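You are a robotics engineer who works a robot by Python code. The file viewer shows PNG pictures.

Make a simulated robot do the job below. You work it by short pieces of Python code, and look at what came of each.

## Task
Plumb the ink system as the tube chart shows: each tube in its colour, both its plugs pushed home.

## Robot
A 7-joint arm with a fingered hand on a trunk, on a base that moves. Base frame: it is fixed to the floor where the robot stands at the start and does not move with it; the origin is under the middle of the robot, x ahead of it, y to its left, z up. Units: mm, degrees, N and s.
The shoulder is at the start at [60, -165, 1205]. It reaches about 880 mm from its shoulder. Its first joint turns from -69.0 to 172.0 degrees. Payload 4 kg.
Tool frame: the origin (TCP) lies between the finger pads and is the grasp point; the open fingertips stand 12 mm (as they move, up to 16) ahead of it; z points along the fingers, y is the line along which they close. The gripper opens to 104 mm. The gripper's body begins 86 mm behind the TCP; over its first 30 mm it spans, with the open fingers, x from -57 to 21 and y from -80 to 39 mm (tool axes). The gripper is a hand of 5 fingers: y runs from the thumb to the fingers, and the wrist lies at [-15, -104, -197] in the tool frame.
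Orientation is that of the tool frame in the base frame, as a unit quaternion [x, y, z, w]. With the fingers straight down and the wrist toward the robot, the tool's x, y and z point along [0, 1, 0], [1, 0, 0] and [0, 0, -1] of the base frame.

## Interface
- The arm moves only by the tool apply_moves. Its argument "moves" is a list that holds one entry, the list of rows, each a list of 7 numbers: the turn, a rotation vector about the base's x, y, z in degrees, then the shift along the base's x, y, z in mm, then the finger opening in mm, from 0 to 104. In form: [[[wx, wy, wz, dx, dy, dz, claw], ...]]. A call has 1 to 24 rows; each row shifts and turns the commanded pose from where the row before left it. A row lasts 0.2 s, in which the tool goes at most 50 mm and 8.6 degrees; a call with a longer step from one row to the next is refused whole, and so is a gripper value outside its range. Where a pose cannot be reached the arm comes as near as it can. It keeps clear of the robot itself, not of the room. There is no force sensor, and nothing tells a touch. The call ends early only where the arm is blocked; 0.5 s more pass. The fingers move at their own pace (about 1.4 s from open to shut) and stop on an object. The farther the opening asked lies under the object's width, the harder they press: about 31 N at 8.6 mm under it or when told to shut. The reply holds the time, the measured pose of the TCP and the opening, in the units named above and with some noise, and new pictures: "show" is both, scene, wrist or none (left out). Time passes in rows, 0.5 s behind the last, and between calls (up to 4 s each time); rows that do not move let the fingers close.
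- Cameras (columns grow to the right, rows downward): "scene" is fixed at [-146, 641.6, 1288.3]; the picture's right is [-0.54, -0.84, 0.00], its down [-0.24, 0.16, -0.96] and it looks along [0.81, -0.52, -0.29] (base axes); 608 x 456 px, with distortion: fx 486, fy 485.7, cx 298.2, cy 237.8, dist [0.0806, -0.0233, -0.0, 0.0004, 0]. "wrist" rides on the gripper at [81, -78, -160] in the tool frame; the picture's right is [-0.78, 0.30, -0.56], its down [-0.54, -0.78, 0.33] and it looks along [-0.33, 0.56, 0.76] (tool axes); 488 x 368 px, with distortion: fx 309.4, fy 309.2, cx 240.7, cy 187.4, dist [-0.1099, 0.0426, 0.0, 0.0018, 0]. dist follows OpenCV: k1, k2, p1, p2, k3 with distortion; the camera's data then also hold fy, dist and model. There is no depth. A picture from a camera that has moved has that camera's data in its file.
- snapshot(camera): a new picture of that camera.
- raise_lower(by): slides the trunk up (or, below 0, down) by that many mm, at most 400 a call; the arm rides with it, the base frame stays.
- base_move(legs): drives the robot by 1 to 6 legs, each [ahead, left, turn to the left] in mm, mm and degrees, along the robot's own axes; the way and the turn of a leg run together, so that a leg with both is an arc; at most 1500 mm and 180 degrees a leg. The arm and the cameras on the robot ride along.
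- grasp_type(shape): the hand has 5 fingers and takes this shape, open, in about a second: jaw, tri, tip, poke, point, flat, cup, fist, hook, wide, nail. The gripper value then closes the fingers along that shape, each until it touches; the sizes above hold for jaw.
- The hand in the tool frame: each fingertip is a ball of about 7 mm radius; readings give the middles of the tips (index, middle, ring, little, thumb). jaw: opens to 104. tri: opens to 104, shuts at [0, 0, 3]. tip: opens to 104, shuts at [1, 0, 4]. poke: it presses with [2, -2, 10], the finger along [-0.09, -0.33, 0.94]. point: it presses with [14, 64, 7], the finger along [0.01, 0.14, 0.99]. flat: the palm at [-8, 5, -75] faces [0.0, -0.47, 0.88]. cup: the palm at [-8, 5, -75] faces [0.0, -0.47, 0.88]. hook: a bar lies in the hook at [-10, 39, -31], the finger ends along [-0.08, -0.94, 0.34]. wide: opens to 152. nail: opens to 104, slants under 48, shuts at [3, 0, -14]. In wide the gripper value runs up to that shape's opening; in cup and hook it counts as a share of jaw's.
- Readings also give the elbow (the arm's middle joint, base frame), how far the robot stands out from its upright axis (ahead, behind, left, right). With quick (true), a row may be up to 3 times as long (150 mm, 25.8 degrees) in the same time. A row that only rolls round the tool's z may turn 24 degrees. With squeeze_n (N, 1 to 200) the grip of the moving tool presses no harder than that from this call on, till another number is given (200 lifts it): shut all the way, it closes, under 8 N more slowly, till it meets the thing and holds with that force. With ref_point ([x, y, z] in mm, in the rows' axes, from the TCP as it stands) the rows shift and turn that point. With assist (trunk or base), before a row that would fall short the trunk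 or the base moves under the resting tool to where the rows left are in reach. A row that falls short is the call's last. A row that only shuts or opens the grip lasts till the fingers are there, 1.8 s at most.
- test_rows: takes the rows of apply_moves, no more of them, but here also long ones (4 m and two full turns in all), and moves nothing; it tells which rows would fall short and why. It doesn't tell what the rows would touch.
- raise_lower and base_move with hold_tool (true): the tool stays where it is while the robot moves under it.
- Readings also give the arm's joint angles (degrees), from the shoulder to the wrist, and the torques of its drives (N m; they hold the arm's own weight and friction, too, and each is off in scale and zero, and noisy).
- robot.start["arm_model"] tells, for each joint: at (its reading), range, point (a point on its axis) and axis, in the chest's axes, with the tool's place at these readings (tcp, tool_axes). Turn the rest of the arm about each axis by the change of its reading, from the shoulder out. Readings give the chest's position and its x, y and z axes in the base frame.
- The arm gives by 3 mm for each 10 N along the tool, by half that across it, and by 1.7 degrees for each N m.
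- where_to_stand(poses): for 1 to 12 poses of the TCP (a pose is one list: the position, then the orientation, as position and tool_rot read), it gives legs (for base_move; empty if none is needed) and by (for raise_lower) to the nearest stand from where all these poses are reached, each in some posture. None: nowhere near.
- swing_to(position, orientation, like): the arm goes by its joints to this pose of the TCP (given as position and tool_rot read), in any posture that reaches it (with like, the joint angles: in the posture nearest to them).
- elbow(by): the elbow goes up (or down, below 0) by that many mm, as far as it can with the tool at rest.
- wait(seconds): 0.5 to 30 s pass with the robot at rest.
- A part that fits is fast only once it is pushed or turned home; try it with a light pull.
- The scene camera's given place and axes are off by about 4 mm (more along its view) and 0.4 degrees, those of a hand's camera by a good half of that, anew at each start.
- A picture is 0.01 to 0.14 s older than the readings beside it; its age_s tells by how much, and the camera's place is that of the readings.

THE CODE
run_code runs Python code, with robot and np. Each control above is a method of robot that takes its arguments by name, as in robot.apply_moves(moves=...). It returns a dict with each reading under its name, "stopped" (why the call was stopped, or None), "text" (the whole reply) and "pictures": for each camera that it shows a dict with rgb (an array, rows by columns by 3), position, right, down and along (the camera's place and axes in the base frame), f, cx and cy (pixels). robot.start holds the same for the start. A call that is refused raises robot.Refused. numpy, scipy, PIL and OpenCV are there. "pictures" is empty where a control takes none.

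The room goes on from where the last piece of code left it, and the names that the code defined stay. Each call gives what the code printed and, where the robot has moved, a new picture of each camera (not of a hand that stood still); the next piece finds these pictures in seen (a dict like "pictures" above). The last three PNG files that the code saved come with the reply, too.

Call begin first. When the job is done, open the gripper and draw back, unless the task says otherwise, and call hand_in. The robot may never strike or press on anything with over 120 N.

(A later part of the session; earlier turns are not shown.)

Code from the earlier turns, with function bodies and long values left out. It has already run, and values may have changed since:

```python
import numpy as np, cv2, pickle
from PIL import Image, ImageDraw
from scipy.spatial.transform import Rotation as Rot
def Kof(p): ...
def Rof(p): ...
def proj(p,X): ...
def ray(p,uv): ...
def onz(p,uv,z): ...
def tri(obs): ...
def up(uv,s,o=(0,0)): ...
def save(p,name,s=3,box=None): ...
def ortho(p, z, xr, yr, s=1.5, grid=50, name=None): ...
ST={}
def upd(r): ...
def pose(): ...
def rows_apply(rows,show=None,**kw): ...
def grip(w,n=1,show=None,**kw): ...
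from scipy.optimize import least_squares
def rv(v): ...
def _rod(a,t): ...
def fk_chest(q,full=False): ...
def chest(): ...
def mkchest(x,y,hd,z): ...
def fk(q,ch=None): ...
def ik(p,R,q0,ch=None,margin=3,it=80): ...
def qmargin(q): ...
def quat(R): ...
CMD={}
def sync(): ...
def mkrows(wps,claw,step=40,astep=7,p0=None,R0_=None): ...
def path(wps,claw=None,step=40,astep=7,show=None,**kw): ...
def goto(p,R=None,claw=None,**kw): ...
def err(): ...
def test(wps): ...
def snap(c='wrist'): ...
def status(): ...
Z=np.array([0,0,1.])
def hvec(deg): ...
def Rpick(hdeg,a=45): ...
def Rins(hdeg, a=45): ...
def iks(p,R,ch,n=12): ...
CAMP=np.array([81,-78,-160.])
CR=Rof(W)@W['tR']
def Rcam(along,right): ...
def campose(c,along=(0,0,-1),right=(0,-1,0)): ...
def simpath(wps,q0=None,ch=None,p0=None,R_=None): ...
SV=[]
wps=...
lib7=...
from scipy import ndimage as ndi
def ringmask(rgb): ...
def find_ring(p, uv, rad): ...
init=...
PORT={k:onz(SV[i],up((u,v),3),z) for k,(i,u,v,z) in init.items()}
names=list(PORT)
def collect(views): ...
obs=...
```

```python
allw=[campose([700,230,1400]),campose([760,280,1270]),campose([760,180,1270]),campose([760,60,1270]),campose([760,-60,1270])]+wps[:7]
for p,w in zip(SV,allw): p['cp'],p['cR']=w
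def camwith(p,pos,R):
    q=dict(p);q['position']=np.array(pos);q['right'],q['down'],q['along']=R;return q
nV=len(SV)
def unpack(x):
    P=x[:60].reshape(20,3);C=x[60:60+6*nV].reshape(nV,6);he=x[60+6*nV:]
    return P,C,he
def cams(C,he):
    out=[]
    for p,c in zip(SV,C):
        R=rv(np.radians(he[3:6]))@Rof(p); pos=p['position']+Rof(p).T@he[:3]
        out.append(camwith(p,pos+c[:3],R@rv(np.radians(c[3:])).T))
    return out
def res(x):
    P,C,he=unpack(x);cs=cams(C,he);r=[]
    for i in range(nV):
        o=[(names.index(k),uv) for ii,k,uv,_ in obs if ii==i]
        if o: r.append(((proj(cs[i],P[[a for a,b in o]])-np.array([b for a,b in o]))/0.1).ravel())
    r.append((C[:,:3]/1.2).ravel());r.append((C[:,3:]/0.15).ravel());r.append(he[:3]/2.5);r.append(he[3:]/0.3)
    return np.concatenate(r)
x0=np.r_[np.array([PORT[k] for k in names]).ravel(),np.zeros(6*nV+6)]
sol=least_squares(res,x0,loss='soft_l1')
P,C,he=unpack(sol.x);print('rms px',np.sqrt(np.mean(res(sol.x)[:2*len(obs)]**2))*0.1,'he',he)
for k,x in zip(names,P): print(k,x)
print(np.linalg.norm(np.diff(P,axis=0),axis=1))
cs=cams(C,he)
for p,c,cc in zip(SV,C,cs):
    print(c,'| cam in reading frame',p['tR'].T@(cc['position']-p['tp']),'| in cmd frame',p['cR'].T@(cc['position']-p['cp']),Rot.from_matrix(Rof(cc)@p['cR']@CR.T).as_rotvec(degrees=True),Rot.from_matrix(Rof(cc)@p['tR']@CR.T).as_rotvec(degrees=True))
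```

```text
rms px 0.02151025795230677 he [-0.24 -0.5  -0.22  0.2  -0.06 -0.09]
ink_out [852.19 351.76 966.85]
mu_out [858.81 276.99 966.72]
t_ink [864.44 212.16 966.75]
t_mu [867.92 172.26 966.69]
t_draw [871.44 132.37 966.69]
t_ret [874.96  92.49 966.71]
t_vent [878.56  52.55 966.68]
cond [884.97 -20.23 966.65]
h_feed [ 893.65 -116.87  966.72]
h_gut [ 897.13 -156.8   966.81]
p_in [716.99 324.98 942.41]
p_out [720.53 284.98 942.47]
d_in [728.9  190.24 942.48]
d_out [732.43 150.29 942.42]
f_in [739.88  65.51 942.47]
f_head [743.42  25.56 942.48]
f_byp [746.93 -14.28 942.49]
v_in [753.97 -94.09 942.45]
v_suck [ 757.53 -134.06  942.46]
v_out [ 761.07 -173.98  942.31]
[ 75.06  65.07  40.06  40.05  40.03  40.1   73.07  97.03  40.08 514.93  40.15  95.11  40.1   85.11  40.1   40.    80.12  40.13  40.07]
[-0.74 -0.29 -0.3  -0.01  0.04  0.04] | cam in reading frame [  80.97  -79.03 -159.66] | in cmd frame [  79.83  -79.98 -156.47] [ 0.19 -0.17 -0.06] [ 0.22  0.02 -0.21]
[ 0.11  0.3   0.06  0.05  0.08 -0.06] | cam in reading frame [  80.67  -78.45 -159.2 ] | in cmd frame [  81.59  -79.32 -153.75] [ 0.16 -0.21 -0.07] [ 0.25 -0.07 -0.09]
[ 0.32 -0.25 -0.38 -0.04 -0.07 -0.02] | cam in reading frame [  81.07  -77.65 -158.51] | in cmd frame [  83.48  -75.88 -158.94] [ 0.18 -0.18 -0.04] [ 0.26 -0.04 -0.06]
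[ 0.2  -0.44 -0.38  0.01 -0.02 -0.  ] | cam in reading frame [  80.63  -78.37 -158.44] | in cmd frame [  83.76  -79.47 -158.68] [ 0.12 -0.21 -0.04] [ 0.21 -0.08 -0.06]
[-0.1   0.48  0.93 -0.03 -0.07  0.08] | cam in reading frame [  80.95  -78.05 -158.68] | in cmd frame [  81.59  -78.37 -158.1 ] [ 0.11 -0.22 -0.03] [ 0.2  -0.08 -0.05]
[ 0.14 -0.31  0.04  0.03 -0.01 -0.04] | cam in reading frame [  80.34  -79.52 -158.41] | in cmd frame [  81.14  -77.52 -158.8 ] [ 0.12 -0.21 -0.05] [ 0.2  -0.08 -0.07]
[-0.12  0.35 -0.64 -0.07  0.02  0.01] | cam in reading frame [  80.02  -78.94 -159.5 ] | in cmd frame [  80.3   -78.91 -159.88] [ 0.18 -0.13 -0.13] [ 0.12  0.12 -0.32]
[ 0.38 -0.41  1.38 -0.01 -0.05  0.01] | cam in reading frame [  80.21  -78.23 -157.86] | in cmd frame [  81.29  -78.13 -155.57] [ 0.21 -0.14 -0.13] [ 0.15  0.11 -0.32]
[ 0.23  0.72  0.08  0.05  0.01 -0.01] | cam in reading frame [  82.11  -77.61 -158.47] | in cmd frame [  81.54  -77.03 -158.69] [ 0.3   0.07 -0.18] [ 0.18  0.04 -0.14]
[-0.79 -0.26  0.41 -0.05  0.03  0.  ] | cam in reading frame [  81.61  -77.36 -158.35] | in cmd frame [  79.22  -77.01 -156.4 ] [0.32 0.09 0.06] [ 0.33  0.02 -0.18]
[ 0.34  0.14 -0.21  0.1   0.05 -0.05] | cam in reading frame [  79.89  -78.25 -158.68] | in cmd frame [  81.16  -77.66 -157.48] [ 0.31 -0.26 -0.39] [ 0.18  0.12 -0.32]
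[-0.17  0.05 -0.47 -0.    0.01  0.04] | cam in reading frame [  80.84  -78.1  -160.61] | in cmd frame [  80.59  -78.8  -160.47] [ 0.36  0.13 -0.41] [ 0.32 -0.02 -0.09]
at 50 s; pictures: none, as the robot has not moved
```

```python
cen=P.mean(0);sc=40/40.07
PORT={k:cen+(x-cen)*sc for k,x in zip(names,P)}
for k in PORT: PORT[k][2]=942.4 if PORT[k][2]<950 else 966.6
CAMP=np.array([80.8,-78.3,-158.9]); CR0=CR.copy()
CR=rv(np.radians([0.21,0,-0.15]))@CR0
lib8=r'''
def camwith(p,pos,R):
    q=dict(p);q['position']=np.array(pos);q['right'],q['down'],q['along']=R;return q
def rings(p,tol=7):
    o=[]
    for k in PORT:
        v=PORT[k]-p['position'];dist=np.linalg.norm(v)
        if v@p['along']<0.65*dist: continue
        uv=proj(p,PORT[k])[0]
        if not(3<uv[0]<485 and 3<uv[1]<365): continue
        f=find_ring(p,uv,8.3*309/(v@p['along']))
        if f is None or np.linalg.norm(f[0]-uv)>tol: continue
        if abs(f[1]*(v@p['along'])/309.4-16.5)>2.2: continue
        o.append((k,f[0]))
    return o
def localize(p,verbose=False,use=None):
    # camera pose from readings, refined by the rings
    R=CR@p['tR'].T; pos=p['tp']+p['tR']@CAMP
    R2=rv(np.radians([0.2,-0.06,-0.09]))@Rof(p); pos2=p['position']+Rof(p).T@np.array([-.24,-.5,-.22])
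    pos=0.5*(pos+pos2); R=rv(0.5*Rot.from_matrix(R2@R.T).as_rotvec())@R
    q=camwith(p,pos,R);o=rings(q) if use is None else use
    q['nr']=len(o);q['rings']=o
    if o:
        X=np.array([PORT[k] for k,_ in o]);U=np.array([u for _,u in o])
        # rotate about the TCP
        def mk(x):
            D=rv(np.radians(x[3:]));return camwith(q,p['tp']+x[:3]+D@(pos-p['tp']),R@D.T)
        f=lambda x: np.r_[((proj(mk(x),X)-U)/0.12).ravel(),x[:3]/0.8,x[3:]/0.15]
        s=least_squares(f,np.zeros(6),loss='soft_l1');q=mk(s.x)
        if verbose: print('rings',[k for k,_ in o],'corr',s.x,'res',np.abs(proj(q,X)-U).max().round(2))
    q['TR']=Rof(q).T@CR; q['TP']=q['position']-q['TR']@CAMP
    return q
def look(verbose=False): return localize(snap(),verbose)
'''
open('lib8.py','w').write(lib8); exec(lib8)
SL=[localize(p,True) for p in SV]
print(tri([(SL[5],up((210,990),3)),(SL[7],up((930,970),3))]))
print(tri([(SL[1],up((750,937),3)),(SL[7],up((588,690),3)),(SL[3],up((205,930),3))]))
print('table seam/plate corner',tri([(SL[1],up((464,779),3)),(SL[7],up((302,529),3))]))
wp=[(np.array([520,100,1050.]),Rpick(90)),(np.array([505,120,960.]),Rpick(90))]
print(simpath(wp),test(wp))
```

```text
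rings ['ink_out', 'mu_out', 't_ink', 't_mu', 't_draw', 't_ret', 't_vent', 'cond', 'h_feed', 'p_in', 'p_out', 'd_in', 'f_byp', 'v_in', 'v_suck'] corr [-0.34 -0.42 -0.47 -0.    0.03 -0.01] res 0.08
rings ['ink_out', 'mu_out', 't_ink', 't_mu', 't_draw', 't_ret', 't_vent', 'p_in', 'f_head'] corr [-0.12 -0.36 -0.44 -0.02  0.06  0.  ] res 0.06
rings ['ink_out', 'mu_out', 't_ink', 't_mu', 't_draw', 't_ret', 't_vent', 'cond', 'p_in', 'p_out'] corr [ 0.57 -0.29 -1.07 -0.07  0.02  0.03] res 0.03
rings ['mu_out', 't_ink', 't_mu', 't_draw', 't_ret', 't_vent', 'cond', 'h_feed', 'h_gut', 'p_out', 'd_in', 'd_out', 'v_out'] corr [ 0.17 -0.25 -0.95 -0.04  0.02  0.05] res 0.08
rings ['t_mu', 't_draw', 't_ret', 't_vent', 'cond', 'h_feed', 'h_gut', 'd_in', 'd_out', 'f_in', 'f_head', 'f_byp'] corr [ 0.25  0.3  -0.35 -0.05 -0.04  0.09] res 0.06
rings ['d_out', 'f_in', 'f_head', 'f_byp', 'v_in', 'v_suck', 'v_out'] corr [-0.23  0.1  -0.38 -0.03  0.04  0.03] res 0.04
rings ['p_out', 'd_in', 'd_out', 'f_in', 'f_head', 'f_byp', 'v_in', 'v_suck', 'v_out'] corr [ 0.1   0.04 -0.53 -0.    0.02 -0.08] res 0.06
rings ['p_in', 'p_out', 'd_in', 'd_out', 'f_in', 'f_head', 'f_byp'] corr [ 0.42 -0.22 -0.32  0.06 -0.   -0.07] res 0.04
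rings ['ink_out', 'mu_out', 'p_in', 'p_out', 'f_in'] corr [ 0.38  1.02 -0.73  0.04  0.03  0.  ] res 0.05
rings ['t_ink', 't_mu', 't_draw', 't_ret', 'p_in', 'p_out', 'd_in', 'd_out', 'f_in'] corr [-0.24  0.18 -0.73 -0.05  0.06 -0.02] res 0.05
rings ['ink_out', 'mu_out', 't_ink', 't_mu', 't_draw', 't_ret', 't_vent', 'cond', 'p_in', 'p_out', 'd_in', 'v_in', 'v_suck', 'v_out'] corr [ 0.28  0.31 -0.95  0.1   0.01 -0.1 ] res 0.05
rings ['ink_out', 'mu_out', 't_ink', 't_mu', 't_draw', 't_ret', 't_vent', 'p_in', 'f_in', 'f_head', 'f_byp', 'v_in'] corr [-0.26 -0.69 -0.37 -0.01  0.03  0.05] res 0.04
(array([501.1 , 142.83, 910.04]), [0.17, 0.17])
(array([610.44, 272.48, 911.04]), [0.23, 0.27, 0.16])
table seam/plate corner (array([671.1 , 385.16, 904.31]), [0.04, 0.04])
(False, array([  -7.,   45.,  -37.,  127., -161.,   35., -109.]), 3) every row is in reach
fingertips at the last pose, as now bent (base frame): [[516.0, 124.0, 958.0], [501.0, 81.0, 987.0], [498.0, 64.0, 981.0], [497.0, 51.0, 978.0], [493.0, 123.0, 958.0]]
at 50 s; pictures: scene, wrist
```

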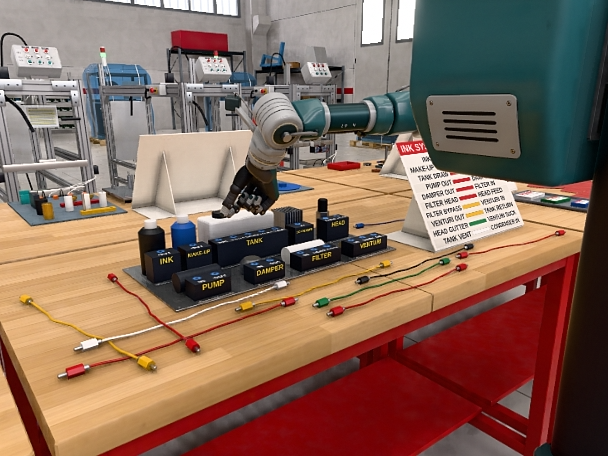

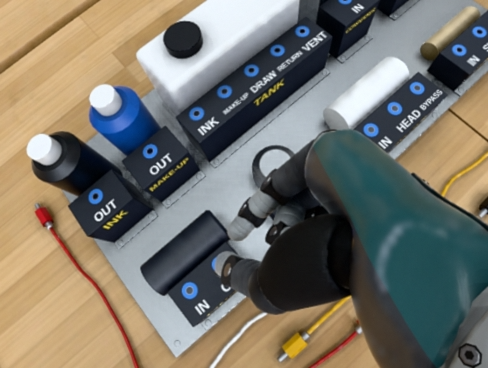

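```python
for P_,R_ in [([580,200,1150],Rpick(90)),([600,30,960],Rpick(90)),([505,120,960],Rpick(90))]:
    for q0 in ([40,45,-75,105,0,-25,110],[60,45,-90,105,30,-25,80],[20,35,-55,105,-10,-25,110]):
        print(ik(np.array(P_),R_,q0))
goto([640,220,1180])
r=upd(robot.swing_to(position=[580,200,1150],orientation=quat(Rpick(90)),like=[40,40,-70,110,0,-35,100])); sync(); status(); print(r['text'])
```

```text
(array([ 63.36,  45.47, -78.  , 133.52,  30.6 , -57.32, 110.8 ]), True)
(array([ 58.94,  44.67, -73.24, 133.52,  31.19, -59.07, 107.37]), True)
(array([ 52.12,  42.83, -65.88, 133.52,  31.87, -61.97, 101.95]), True)
(array([ 42.93,  65.11, -83.93, 111.4 ,  12.79, -12.22, 107.38]), True)
(array([ 38.09,  64.78, -78.  , 111.4 ,  20.96, -12.86,  97.62]), True)
(array([ 38.31,  64.8 , -78.27, 111.4 ,  20.55, -12.82,  98.09]), True)
(array([ 24.01,  58.18, -75.14, 126.65,  -7.35, -32.39, 115.17]), True)
(array([ 20.  ,  57.52, -70.46, 126.65,  -4.67, -32.14, 110.79]), True)
(array([ 15.61,  56.55, -65.31, 126.65,  -1.53, -31.99, 105.67]), True)
Traceback (most recent call last):
  File "code16", line 6, in <module>
    r=upd(robot.swing_to(position=[580,200,1150],orientation=quat(Rpick(90)),like=[40,40,-70,110,0,-35,100])); sync(); status(); print(r['text'])
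          ~~~~~~~~~~~~~~^^^^^^^^^^^^^^^^^^^^^^^^^^^^^^^^^^^^^^^^^^^^^^^^^^^^^^^^^^^^^^^^^^^^^^^^^^^^^^^^^^^^
Refused: it found no way there; nothing moved
at 52 s; pictures: scene, wrist
```

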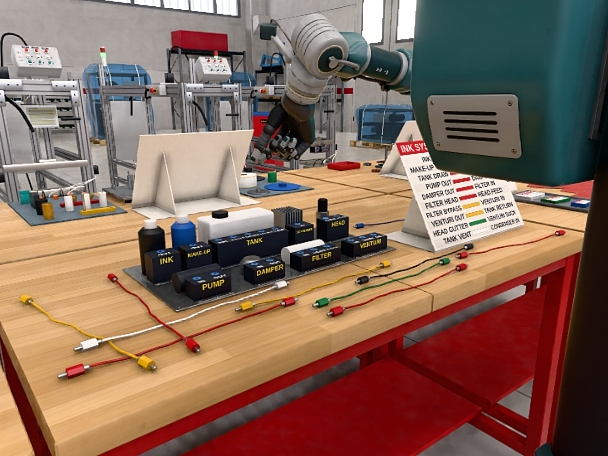

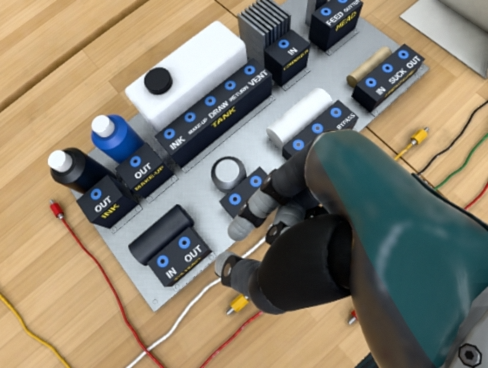

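```python
q=np.array(ST['joint angles']);print(q)
qs=[q,np.array([70,35,-85,115,-110,30,-10]),np.array([65,45,-80,118,-40,-5,50]),np.array([60,45,-78,125,25,-45,110])]
for a,b in zip(qs[:-1],qs[1:]):
    for t in np.linspace(0,1,5):
        p_,R_,pts=fk(a+(b-a)*t);print((a+(b-a)*t).round(),p_.round(),'cam',(p_+R_@CAMP).round(),'elb',pts[3].round())
```

```text
[  81.7   20.4  -81.   117.3 -130.2  100.1  -20.8]
[  82.   20.  -81.  117. -130.  100.  -21.] [ 639.  220. 1181.] cam [ 609.  216. 1373.] elb [ 524. -137. 1311.]
[  79.   24.  -82.  117. -125.   83.  -18.] [ 624.  254. 1157.] cam [ 624.  200. 1344.] elb [ 514. -158. 1296.]
[  76.   28.  -83.  116. -120.   65.  -15.] [ 609.  281. 1151.] cam [ 636.  179. 1315.] elb [ 502. -178. 1281.]
[  73.   31.  -84.  116. -115.   48.  -13.] [ 600.  297. 1161.] cam [ 646.  155. 1285.] elb [ 489. -197. 1268.]
[  70.   35.  -85.  115. -110.   30.  -10.] [ 604.  300. 1182.] cam [ 654.  126. 1254.] elb [ 474. -216. 1257.]
[  70.   35.  -85.  115. -110.   30.  -10.] [ 604.  300. 1182.] cam [ 654.  126. 1254.] elb [ 474. -216. 1257.]
[ 69.  38. -84. 116. -92.  21.   5.] [ 606.  292. 1207.] cam [ 647.  101. 1208.] elb [ 465. -228. 1255.]
[ 68.  40. -82. 116. -75.  12.  20.] [ 621.  276. 1226.] cam [ 616.   90. 1170.] elb [ 455. -241. 1253.]
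[ 66.  42. -81. 117. -58.   4.  35.] [ 641.  254. 1234.] cam [ 573.   90. 1155.] elb [ 444. -252. 1251.]
[ 65.  45. -80. 118. -40.  -5.  50.] [ 662.  228. 1231.] cam [ 532.   98. 1168.] elb [ 433. -264. 1250.]
[ 65.  45. -80. 118. -40.  -5.  50.] [ 662.  228. 1231.] cam [ 532.   98. 1168.] elb [ 433. -264. 1250.]
[ 64.  45. -80. 120. -24. -15.  65.] [ 664.  223. 1220.] cam [ 498.  122. 1203.] elb [ 431. -264. 1246.]
[ 62.  45. -79. 122.  -8. -25.  80.] [ 660.  217. 1199.] cam [ 490.  136. 1247.] elb [ 429. -264. 1241.]
[ 61.  45. -78. 123.   9. -35.  95.] [ 648.  211. 1170.] cam [ 505.  140. 1282.] elb [ 426. -264. 1236.]
[ 60.  45. -78. 125.  25. -45. 110.] [ 623.  205. 1137.] cam [ 535.  135. 1295.] elb [ 423. -264. 1231.]
at 52 s; pictures: none, as the robot has not moved
```

```python
def swingq(q):
    p_,R_,_=fk(q)
    r=upd(robot.swing_to(position=[float(x) for x in p_],orientation=quat(R_),like=[float(x) for x in q])); sync(); status(); return r
for q in qs[1:]: swingq(q)
goto([580,170,1100],Rpick(90),claw=34); status()
goto([502,115,965]); status()
p=look(True); save(p,'a.png',3)
```

```text
pos [603.6, 299.3, 1182.6] err [0. 0. 0.] [0. 0. 0.] q [66.9, 34.5, -81.4, 115.1, -110.9, 33.0, -11.0] open 10.5 base [137.0, 129.1, 0.3] chest [142.7, 125.6, 1356.9]
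pos [661.5, 228.6, 1233.7] err [0. 0. 0.] [0. 0. 0.] q [66.9, 45.0, -81.7, 118.5, -41.4, -6.3, 52.6] open 10.5 base [137.0, 129.1, 0.3] chest [142.5, 124.9, 1355.0]
pos [622.4, 203.7, 1136.6] err [0. 0. 0.] [0. 0. 0.] q [56.3, 44.1, -73.8, 125.2, 26.2, -46.8, 106.4] open 10.5 base [137.0, 129.1, 0.3] chest [142.4, 125.6, 1354.6]
pos [579.9, 172.6, 1101.2] err [-0.1  2.6  1.2] [ 0.15 -0.22 -0.09] q [53.1, 50.1, -76.7, 131.7, 23.8, -50.0, 107.4] open 34.3 base [137.0, 129.1, 0.3] chest [141.3, 124.0, 1356.9]
pos [501.7, 115.4, 964.4] err [-0.3  0.4 -0.6] [ 0.26 -0.33 -0.05] q [25.5, 59.3, -76.9, 127.9, -8.8, -32.8, 117.3] open 34.9 base [137.0, 129.1, 0.3] chest [139.9, 124.6, 1353.5]
rings ['ink_out', 'p_in', 'p_out', 'd_in', 'd_out', 'f_in', 'f_head', 'f_byp'] corr [ 1.28  0.35  0.    0.03 -0.05  0.03] res 0.07
at 61 s; pictures: scene, wrist, a.png
```

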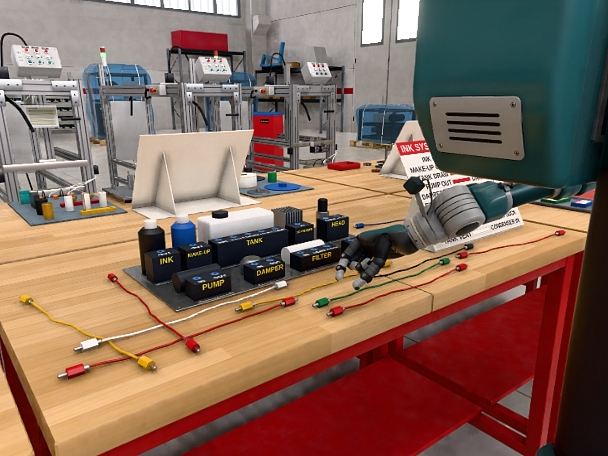

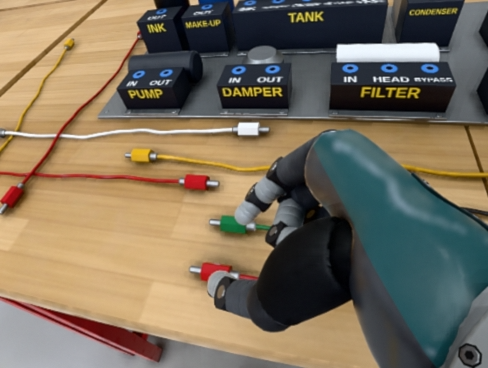

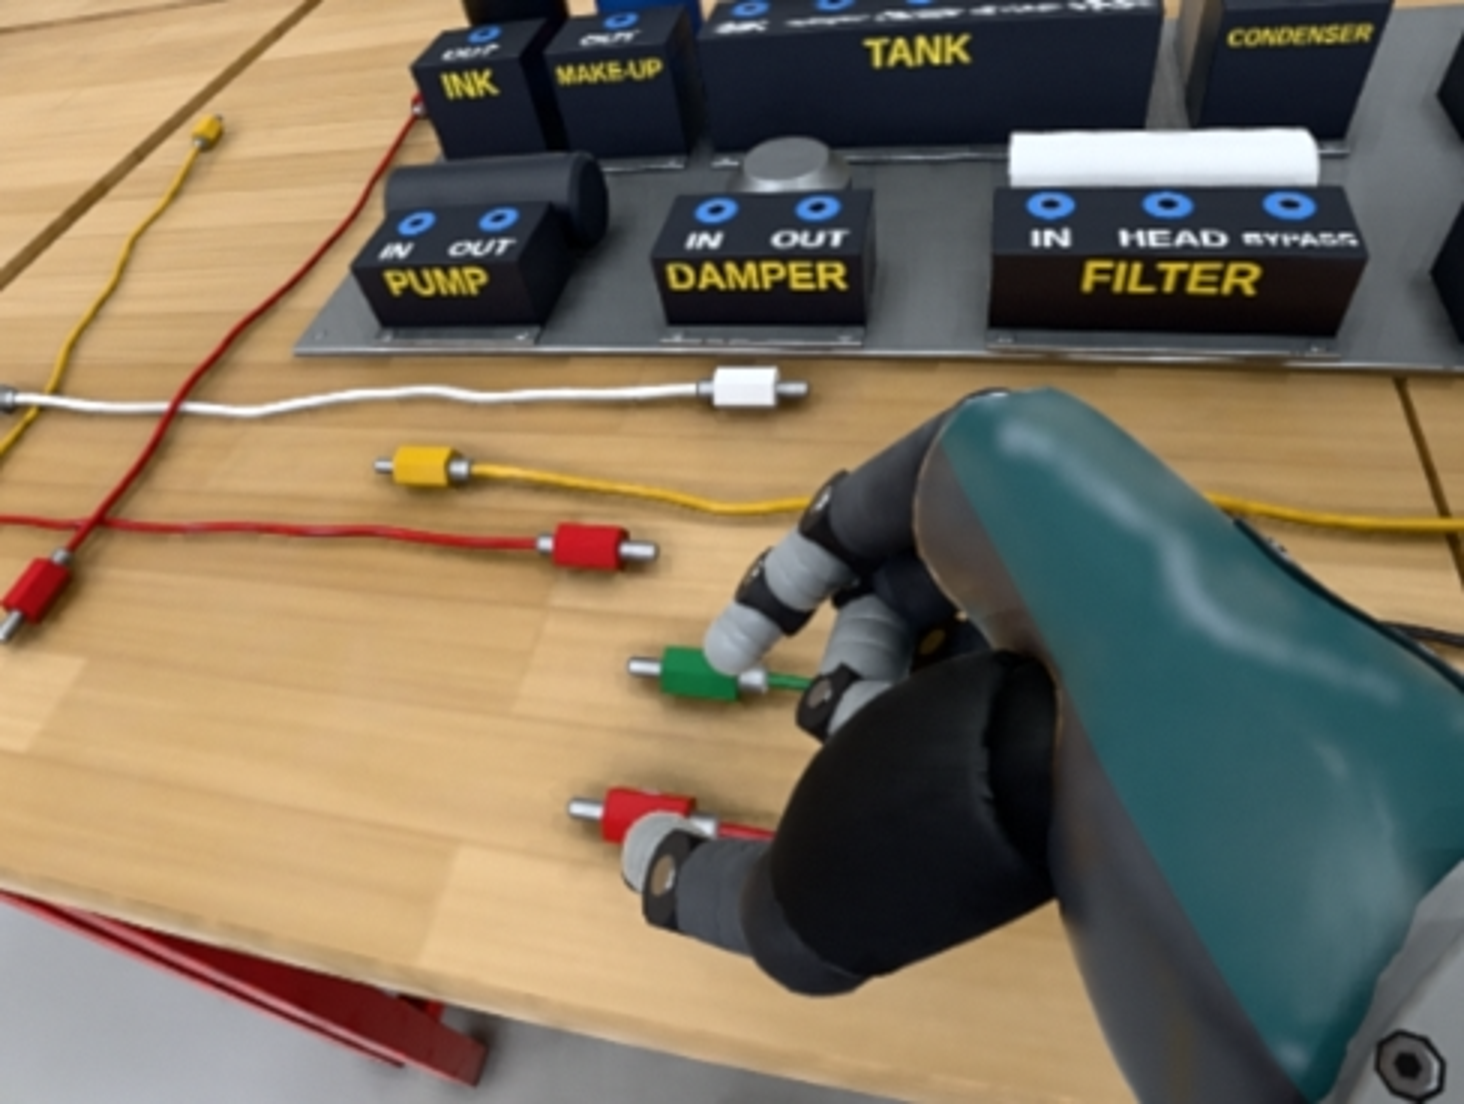

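```python
CV=[p]
for pos in ([480,85,940],[520,95,935],[545,130,935]):
    goto(pos); upd(robot.wait(seconds=0.5)); CV.append(look(True))
def crop(p,X,n=40,s=10,lines=None):
    uv=proj(p,X)[0] if len(X)==3 else X
    box=(int(uv[0])-n,int(uv[1])-n,int(uv[0])+n,int(uv[1])+n)
    im=Image.fromarray(p['rgb']).crop(box).resize((2*n*s,2*n*s),Image.BICUBIC)
    if lines is not None:
        d=ImageDraw.Draw(im)
        for L,c in lines:
            q=(np.array(L)-box[:2]+.5)*s
            if len(q)==1: d.ellipse([q[0,0]-2,q[0,1]-2,q[0,0]+2,q[0,1]+2],fill=c)
            else: d.line([tuple(x) for x in q],fill=c,width=1)
    return im,box
def hcat(ims,name=None):
    H=max(i.height for i in ims);o=Image.new('RGB',(sum(i.width for i in ims),H));x=0
    for i in ims:o.paste(i,(x,0));x+=i.width
    if name:o.save(name)
    return o
a,b1=crop(CV[1],[501,143,908]);b,b2=crop(CV[2],[547,143,908]);print(b1,b2)
hcat([a,b],'a.png')
a,b1=crop(CV[3],[586,192,908]);b,b2=crop(CV[1],[547,143,908]);print(b1,b2)
hcat([a,b],'b.png')
```

```text
rings ['p_in', 'p_out', 'd_in', 'd_out', 'f_in', 'f_head', 'f_byp'] corr [ 2.09  0.44  0.04  0.06 -0.   -0.02] res 0.09
rings ['p_in', 'd_in', 'd_out', 'f_in', 'f_head', 'f_byp'] corr [ 1.24  0.35  0.4   0.02 -0.04  0.04] res 0.09
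rings ['p_in', 'p_out', 'd_in', 'd_out', 'f_in', 'f_head', 'f_byp'] corr [ 2.19  0.43  0.27  0.09 -0.02  0.04] res 0.15
(145, 187, 225, 267) (156, 175, 236, 255)
(146, 160, 226, 240) (165, 143, 245, 223)
at 65 s; pictures: scene, wrist, a.png, b.png
```

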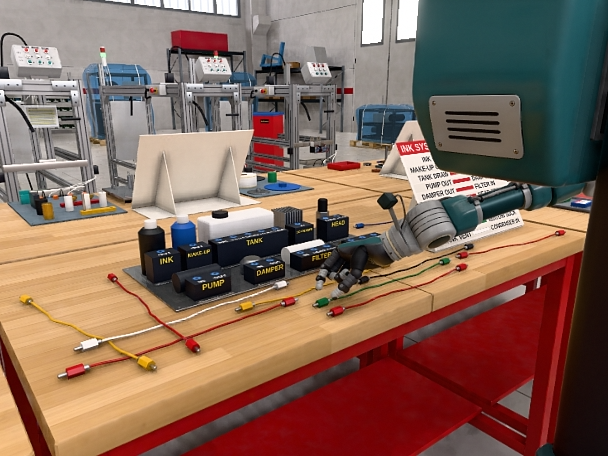

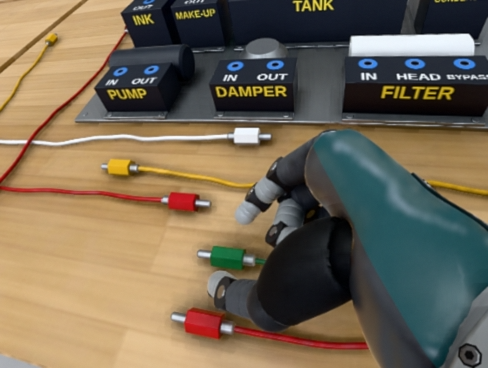

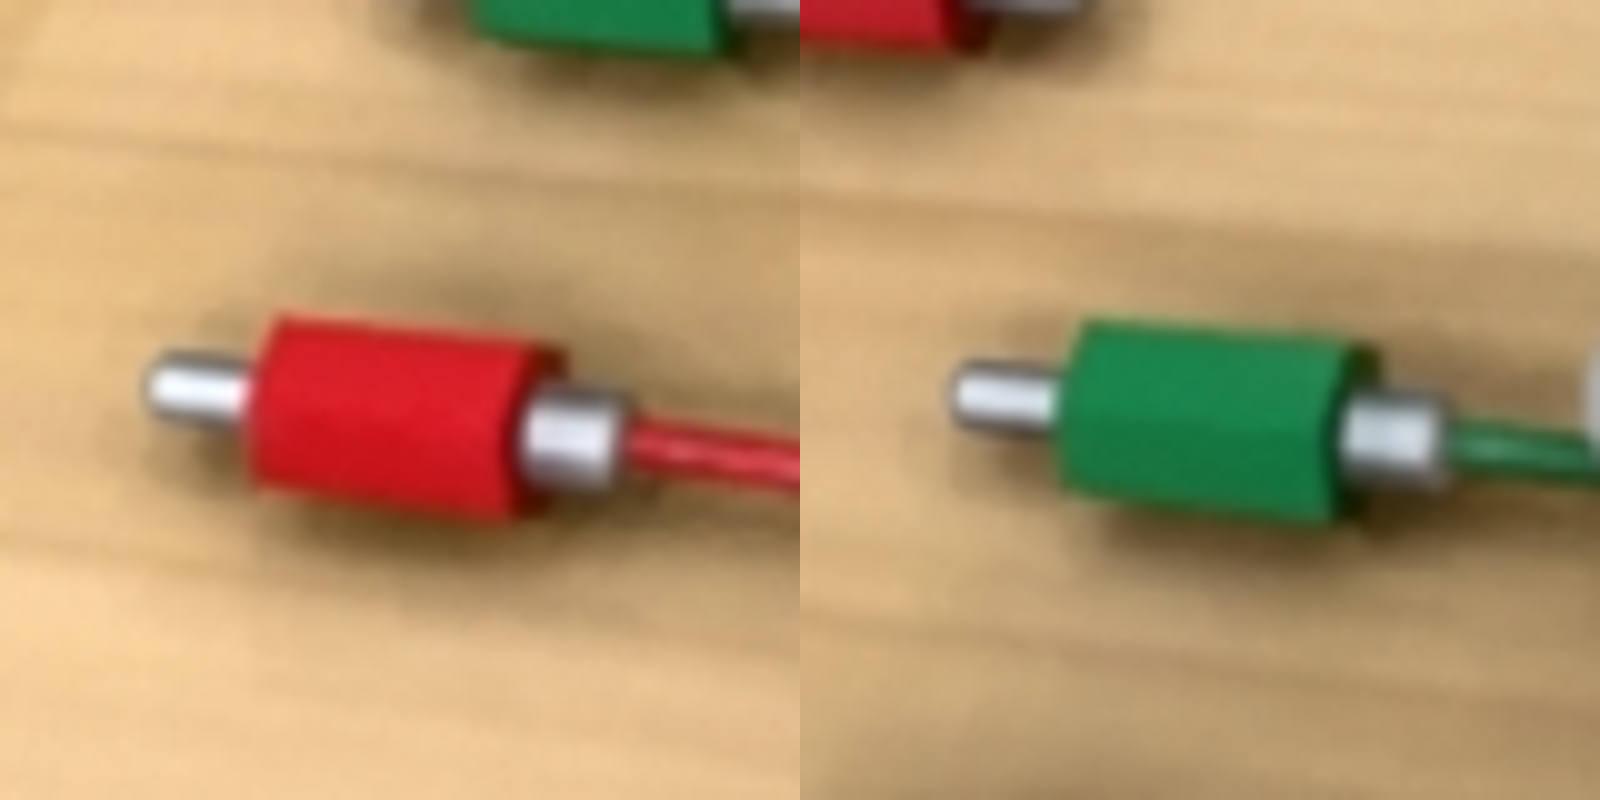

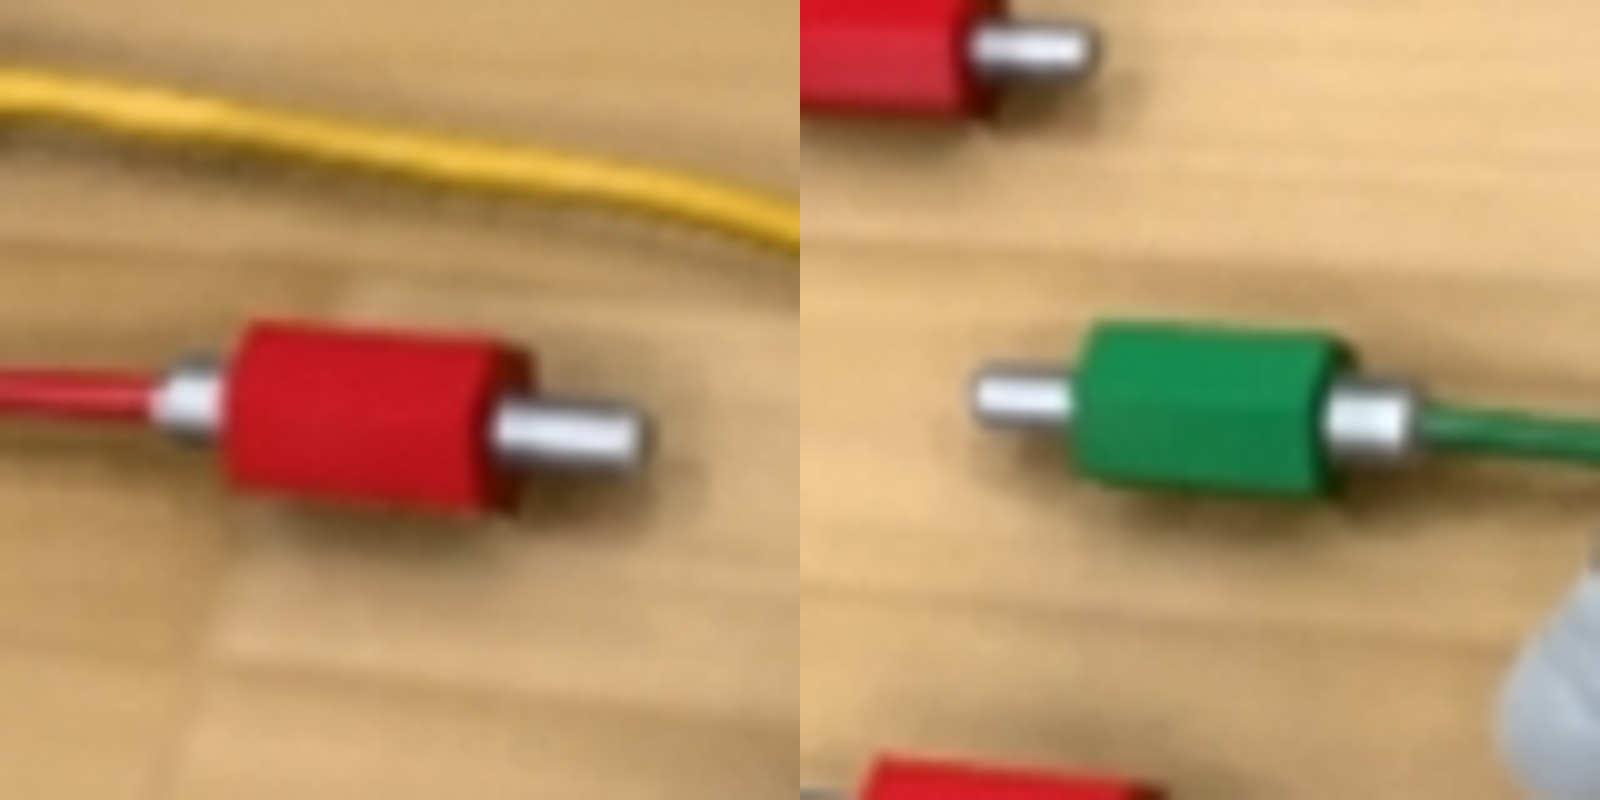

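```python
lib9=r'''
from scipy.spatial import ConvexHull
DIM=dict(R=8.0,hb=10.0,rp=3.0,Lp=12.0,rc=4.0,Lc=7.0)
def plug_parts(c,e,u,D=None):
    D=D or DIM
    e=e/np.linalg.norm(e);u=u-e*(e@u);u=u/np.linalg.norm(u);v=np.cross(e,u)
    def circ(r,t,n): 
        a=np.arange(n)*2*np.pi/n;return c+t*e+r*(np.outer(np.cos(a),u)+np.outer(np.sin(a),v))
    body=np.vstack([circ(D['R'],D['hb'],6),circ(D['R'],-D['hb'],6)])
    pin=np.vstack([circ(D['rp'],D['hb'],24),circ(D['rp'],D['hb']+D['Lp']-1,24),circ(D['rp']-0.9,D['hb']+D['Lp'],24)])
    col=np.vstack([circ(D['rc'],-D['hb'],24),circ(D['rc'],-D['hb']-D['Lc'],24)])
    return [body,pin,col]
def _inside(poly,pts,m=0.):
    cnt=poly.astype('f4').reshape(-1,1,2)
    return np.array([cv2.pointPolygonTest(cnt,(float(a),float(b)),True)>m for a,b in pts])
def samples(p,c,e,u,D=None,step=1.0):
    D=D or DIM
    parts=plug_parts(c,e,u,D);uv=[proj(p,x) for x in parts];hs=[ConvexHull(x).vertices for x in uv];polys=[x[h] for x,h in zip(uv,hs)]
    out=[]
    for k in range(3):
        h=hs[k];acc=0.5*step
        for i,j in zip(h,np.roll(h,-1)):
            d=uv[k][j]-uv[k][i];L=np.linalg.norm(d);n=np.array([d[1],-d[0]])/L
            while acc<L:
                t=acc/L;pt=uv[k][i]+t*d
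                if not(k==0 and min(acc,L-acc)<0.7): out.append((k,i,j,t,pt[0],pt[1],n[0],n[1]))
                acc+=step
            acc-=L
    o=np.array(out);keep=np.ones(len(o),bool)
    for k in (1,2): keep&=~((o[:,0]==k)&_inside(polys[0],o[:,4:6],-1.5))
    tt=(p['position']-c)@e/np.linalg.norm(e)
    for k in (1,2):
        front=(k==1 and tt>D['hb']) or (k==2 and tt<-D['hb'])
        if front: keep&=~((o[:,0]==0)&_inside(polys[k],o[:,4:6],-1.5))
    # cord hides the collar's end
    cord=proj(p,[c-e*(D['hb']+D['Lc'])])[0]
    keep&=~((o[:,0]==2)&(np.linalg.norm(o[:,4:6]-cord,axis=1)<2.6*p['f']/np.linalg.norm(p['position']-c)))
    return o[keep],polys
def feat(p,wl):
    key='_F%g'%wl
    if key not in p:
        a=p['rgb'].astype('f4');p[key]=np.stack([a[...,0]-a[...,2],1.15*(a[...,1]-(a[...,0]+a[...,2])/2),wl*a.sum(2)/3],0)
        p[key]=np.stack([ndi.spline_filter(x,3) for x in p[key]])
    return p[key]
def edges(p,o,rng_=2.5,wl=(0.6,0.15,0.15),mask=None):
    s=np.arange(-rng_-.5,rng_+.51,0.125);res=np.zeros((len(o),3))
    for k in range(3):
        ix=np.where(o[:,0]==k)[0]
        if not len(ix): continue
        F=feat(p,wl[k]);xy=o[ix,None,4:6]+s[None,:,None]*o[ix,None,6:8]
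        V=np.stack([ndi.map_coordinates(f,[xy[...,1],xy[...,0]],order=3,prefilter=False,mode='nearest') for f in F],-1)
        g=np.linalg.norm(V[:,8:]-V[:,:-8],axis=-1);sm=s[4:-4]
        gw=g*np.exp(-0.5*(sm/(rng_*1.3))**2)
        for a,(row,rw) in enumerate(zip(g,gw)):
            pk=np.where((row[1:-1]>row[:-2])&(row[1:-1]>=row[2:]))[0]+1
            if not len(pk): continue
            m=pk[np.argmax(rw[pk])];dd=0.5*(row[m-1]-row[m+1])/(row[m-1]-2*row[m]+row[m+1]-1e-9)
            t=sm[m]+dd*0.125;res[ix[a],:2]=o[ix[a],4:6]+t*o[ix[a],6:8];res[ix[a],2]=min(1,max(0,(row[m]-7)/18))
    if mask is not None:
        xi=np.clip(o[:,4].round().astype(int),0,mask.shape[1]-1);yi=np.clip(o[:,5].round().astype(int),0,mask.shape[0]-1)
        res[mask[yi,xi]>0,2]=0
    return res
def fitplug(views,model,x0,prior=None,rngs=(4,3,2,1.5,1.2),masks=None,wl=(0.6,0.15,0.15)):
    # model(x,iview)->(c,e,u,D)
    x=np.array(x0,float)
    for rg in rngs:
        S=[]
        for i,p in enumerate(views):
            o,_=samples(p,*model(x,i));E=edges(p,o,rg,wl,None if masks is None else masks[i]);k=E[:,2]>0;S.append((o[k],E[k]))
        def f(x):
            r=[]
            for i,(p,(o,E)) in enumerate(zip(views,S)):
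                if not len(o): continue
                parts=plug_parts(*model(x,i));allp=np.vstack(parts);off=np.cumsum([0]+[len(a) for a in parts])[o[:,0].astype(int)]
                X=allp[off+o[:,1].astype(int)]*(1-o[:,3:4])+allp[off+o[:,2].astype(int)]*o[:,3:4]
                r.append(((proj(p,X)-E[:,:2])*o[:,6:8]).sum(1)*E[:,2]/max(0.25,rg/6))
            if prior is not None: r.append(np.atleast_1d(prior(x)))
            return np.concatenate(r)
        s=least_squares(f,x,loss='cauchy',max_nfev=25);x=s.x
    n=sum(len(o) for o,E in S)
    try: sd=np.sqrt(np.diag(np.linalg.inv(s.jac.T@s.jac)))
    except Exception: sd=x*np.nan
    return x,dict(n=n,med=float(np.median(np.abs(s.fun[:n]))*0.25),sd=sd,S=S,cost=s.cost)
def overlay(p,c,e,u,D=None,n=36,s=8,S=None,extra=()):
    o,polys=samples(p,c,e,u,D)
    L=[(np.vstack([q,q[:1]]),(0,255,255)) for q in polys]+list(extra)
    if S is not None: L+=[(q[None,:2],(255,0,255)) for q in S[1]]
    return crop(p,c,n,s,L)[0]
def crop(p,X,n=40,s=10,lines=None):
    uv=proj(p,X)[0] if len(X)==3 else X
    box=(int(uv[0])-n,int(uv[1])-n,int(uv[0])+n,int(uv[1])+n)
    im=Image.fromarray(p['rgb']).crop(box).resize((2*n*s,2*n*s),Image.BICUBIC)
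    if lines is not None:
        d=ImageDraw.Draw(im)
        for L,c in lines:
            q=(np.array(L)-box[:2]+.5)*s
            if len(q)==1: d.ellipse([q[0,0]-1,q[0,1]-1,q[0,0]+1,q[0,1]+1],fill=c)
            else: d.line([tuple(x) for x in q],fill=c,width=1)
    return im,box
def hcat(ims,name=None):
    H=max(i.height for i in ims);o=Image.new('RGB',(sum(i.width for i in ims),H));x=0
    for i in ims:o.paste(i,(x,0));x+=i.width
    if name:o.save(name)
    return o
'''
open('lib9.py','w').write(lib9); exec(lib9)
def mdl(x,i):
    e=hvec(x[3])*np.cos(np.radians(x[4]))+Z*np.sin(np.radians(x[4]));u=rv(e*np.radians(x[5]))@np.cross(e,Z)
    return x[:3],e,u,dict(zip(['R','hb','rp','Lp','rc','Lc'],x[6:12]))
for nm,c0,h0,views in [('red',[501,143,909],90,[CV[1],CV[3],SL[5],SL[7]]),('green',[547,143,909],93,[CV[1],CV[2],CV[3],SL[5],SL[4]]),('red2',[586,192,909],-88,[CV[0],CV[1],CV[3],SL[1],SL[3]])]:
    x,info=fitplug(views,mdl,c0+[h0,0,0,8,10,3,12,4,7])
    print(nm,x,info['n'],info['med'],info['sd'])
    hcat([overlay(p,*mdl(x,i),n=30,s=7,S=info['S'][i]) for i,p in enumerate(views[:4])],nm+'.png')
```

```text
red [500.4  142.08 908.39  95.24   1.47  -0.43   7.79  10.74   2.64  11.57   3.84   5.6 ] 374 0.0951622203798623 [0.02 0.05 0.06 0.14 0.39 0.45 0.02 0.05 0.04 0.1  0.14 0.26]
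green [546.14 142.59 908.45  95.54   0.51  -3.1    7.68  10.     2.63  11.8    3.75   7.21] 429 0.13856857960778474 [0.04 0.07 0.06 0.18 0.34 0.64 0.03 0.07 0.04 0.11 0.1  0.3 ]
red2 [584.55 193.6  908.51 -85.55   1.6   -3.66   7.48  10.94   2.49  10.93   4.29   1.05] 347 0.13528928886944092 [nan nan nan nan nan nan nan nan nan nan nan nan]
at 65 s; pictures: red.png, green.png, red2.png
```

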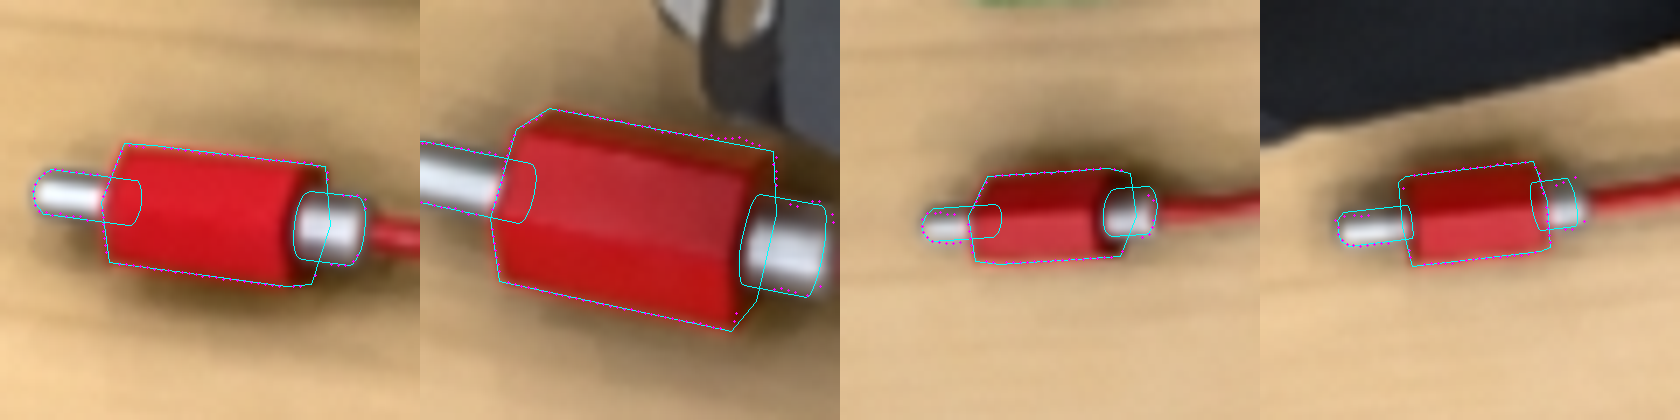

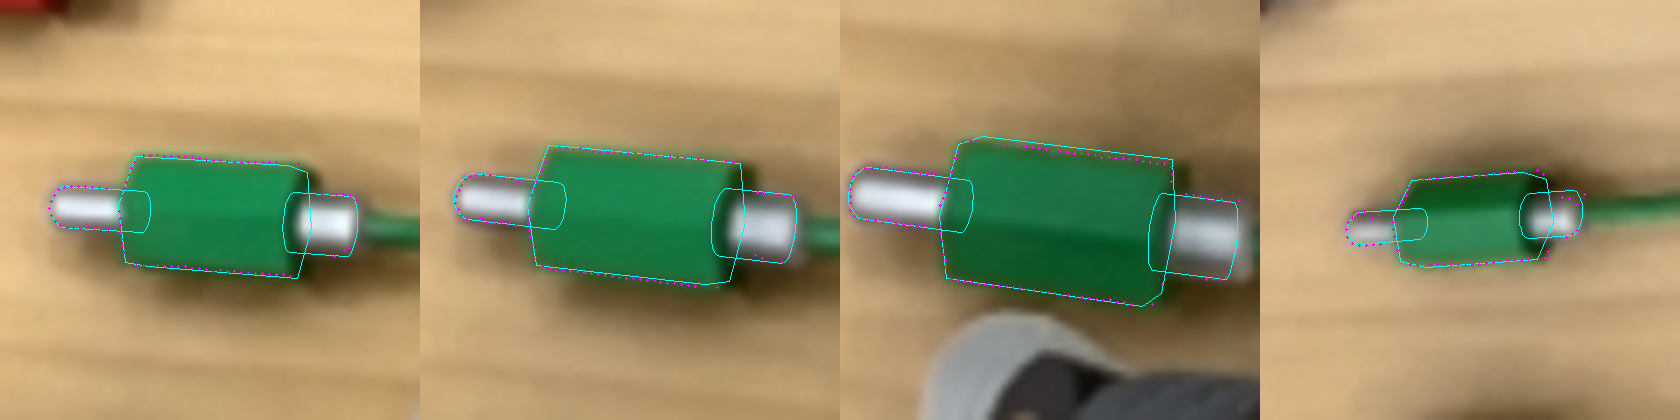

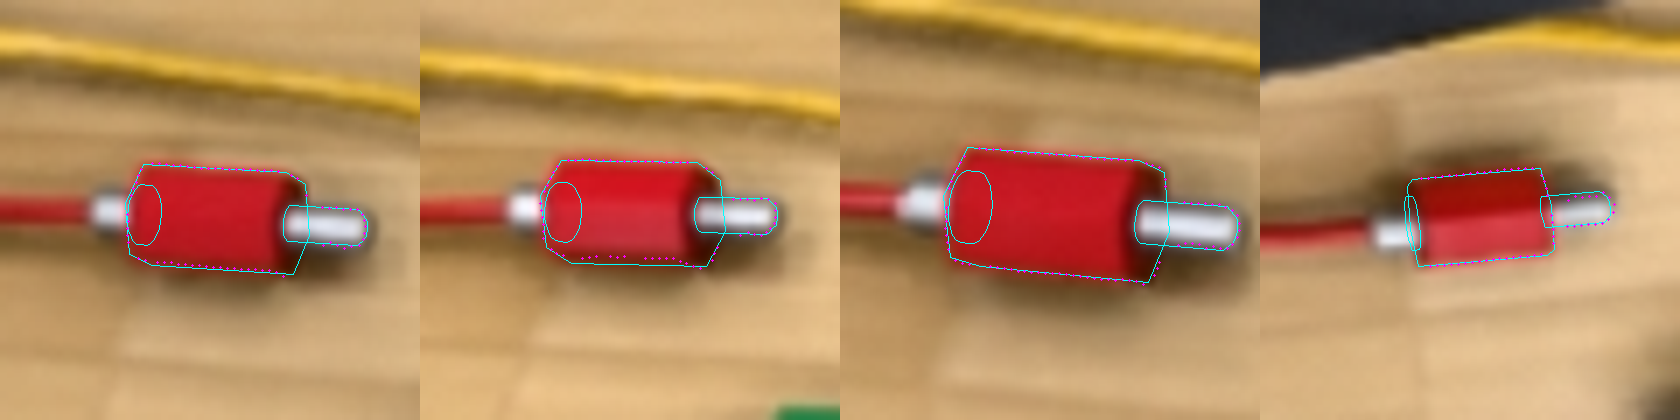

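```python
DIM.update(R=7.8,hb=10.9,rp=2.65,Lp=11.3,rc=3.85,Lc=5.7)
lib10=r'''
PIN=np.array([0.8,-0.2,3.3])   # middle between the two fingertips, tool frame
ZP=908.5
def settle(t=0.5): upd(robot.wait(seconds=t))
def servo(TPt,Rt,tol=0.35,n=3,verbose=True,rot=True):
    for i in range(n+1):
        p=look();e=TPt-p['TP'];w=Rot.from_matrix(Rt@p['TR'].T).as_rotvec()
        if verbose: print('  servo',i,'rings',p['nr'],'e',e,'w',np.degrees(w))
        if (np.linalg.norm(e)<tol and np.degrees(np.linalg.norm(w))<0.6) or i==n: return p
        goto(CMD['p']+e,rv(w)@CMD['R'] if rot else CMD['R'])
def table_model(x,i):
    e=hvec(x[3])*np.cos(np.radians(x[4]))+Z*np.sin(np.radians(x[4]));u=rv(e*np.radians(x[5]))@np.cross(e,Z)
    return x[:3],e,u,DIM
'''
open('lib10.py','w').write(lib10); exec(lib10)
c=np.array([500.4,142.1,908.4]);h=95.2
Rt=Rpick(h); TPt=c-hvec(h)*1.5+Z*1.2-Rt@PIN
goto(CMD['p']+[0,0,20],claw=30); goto(TPt+Z*25,Rt)
p=servo(TPt+Z*12,Rt,n=2)
goto(CMD['p']-Z*8,step=5); p=servo(TPt+Z*4,Rt,n=2)
print(p['tips'])
hcat([crop(p,(240,250),60,7)[0],crop(snap('scene'),c,40,10)[0]],'a.png')
```

```text
servo 0 rings 6 e [  0.22  -3.54 -10.21] w [-0.39  0.18  0.2 ]
  servo 1 rings 5 e [-0.44  0.6  -1.38] w [ 0.15 -0.35 -0.34]
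  servo 2 rings 6 e [-0.32  0.14  0.61] w [-0.03  0.33  0.18]
  servo 0 rings 4 e [-0.57  0.35  0.1 ] w [-0.1   0.29  0.09]
  servo 1 rings 5 e [-0.53 -0.67 -0.5 ] w [0.31 0.05 0.14]
  servo 2 rings 5 e [0.42 0.93 0.01] w [-0.15 -0.13  0.12]
[[ -0.2  21.7   3.7]
 [ -9.2  -3.9 -47.2]
 [-25.4  -7.2 -54.7]
 [-37.2  -8.  -62.1]
 [ -0.4 -22.5   3.1]]
at 70 s; pictures: scene, wrist, a.png
```

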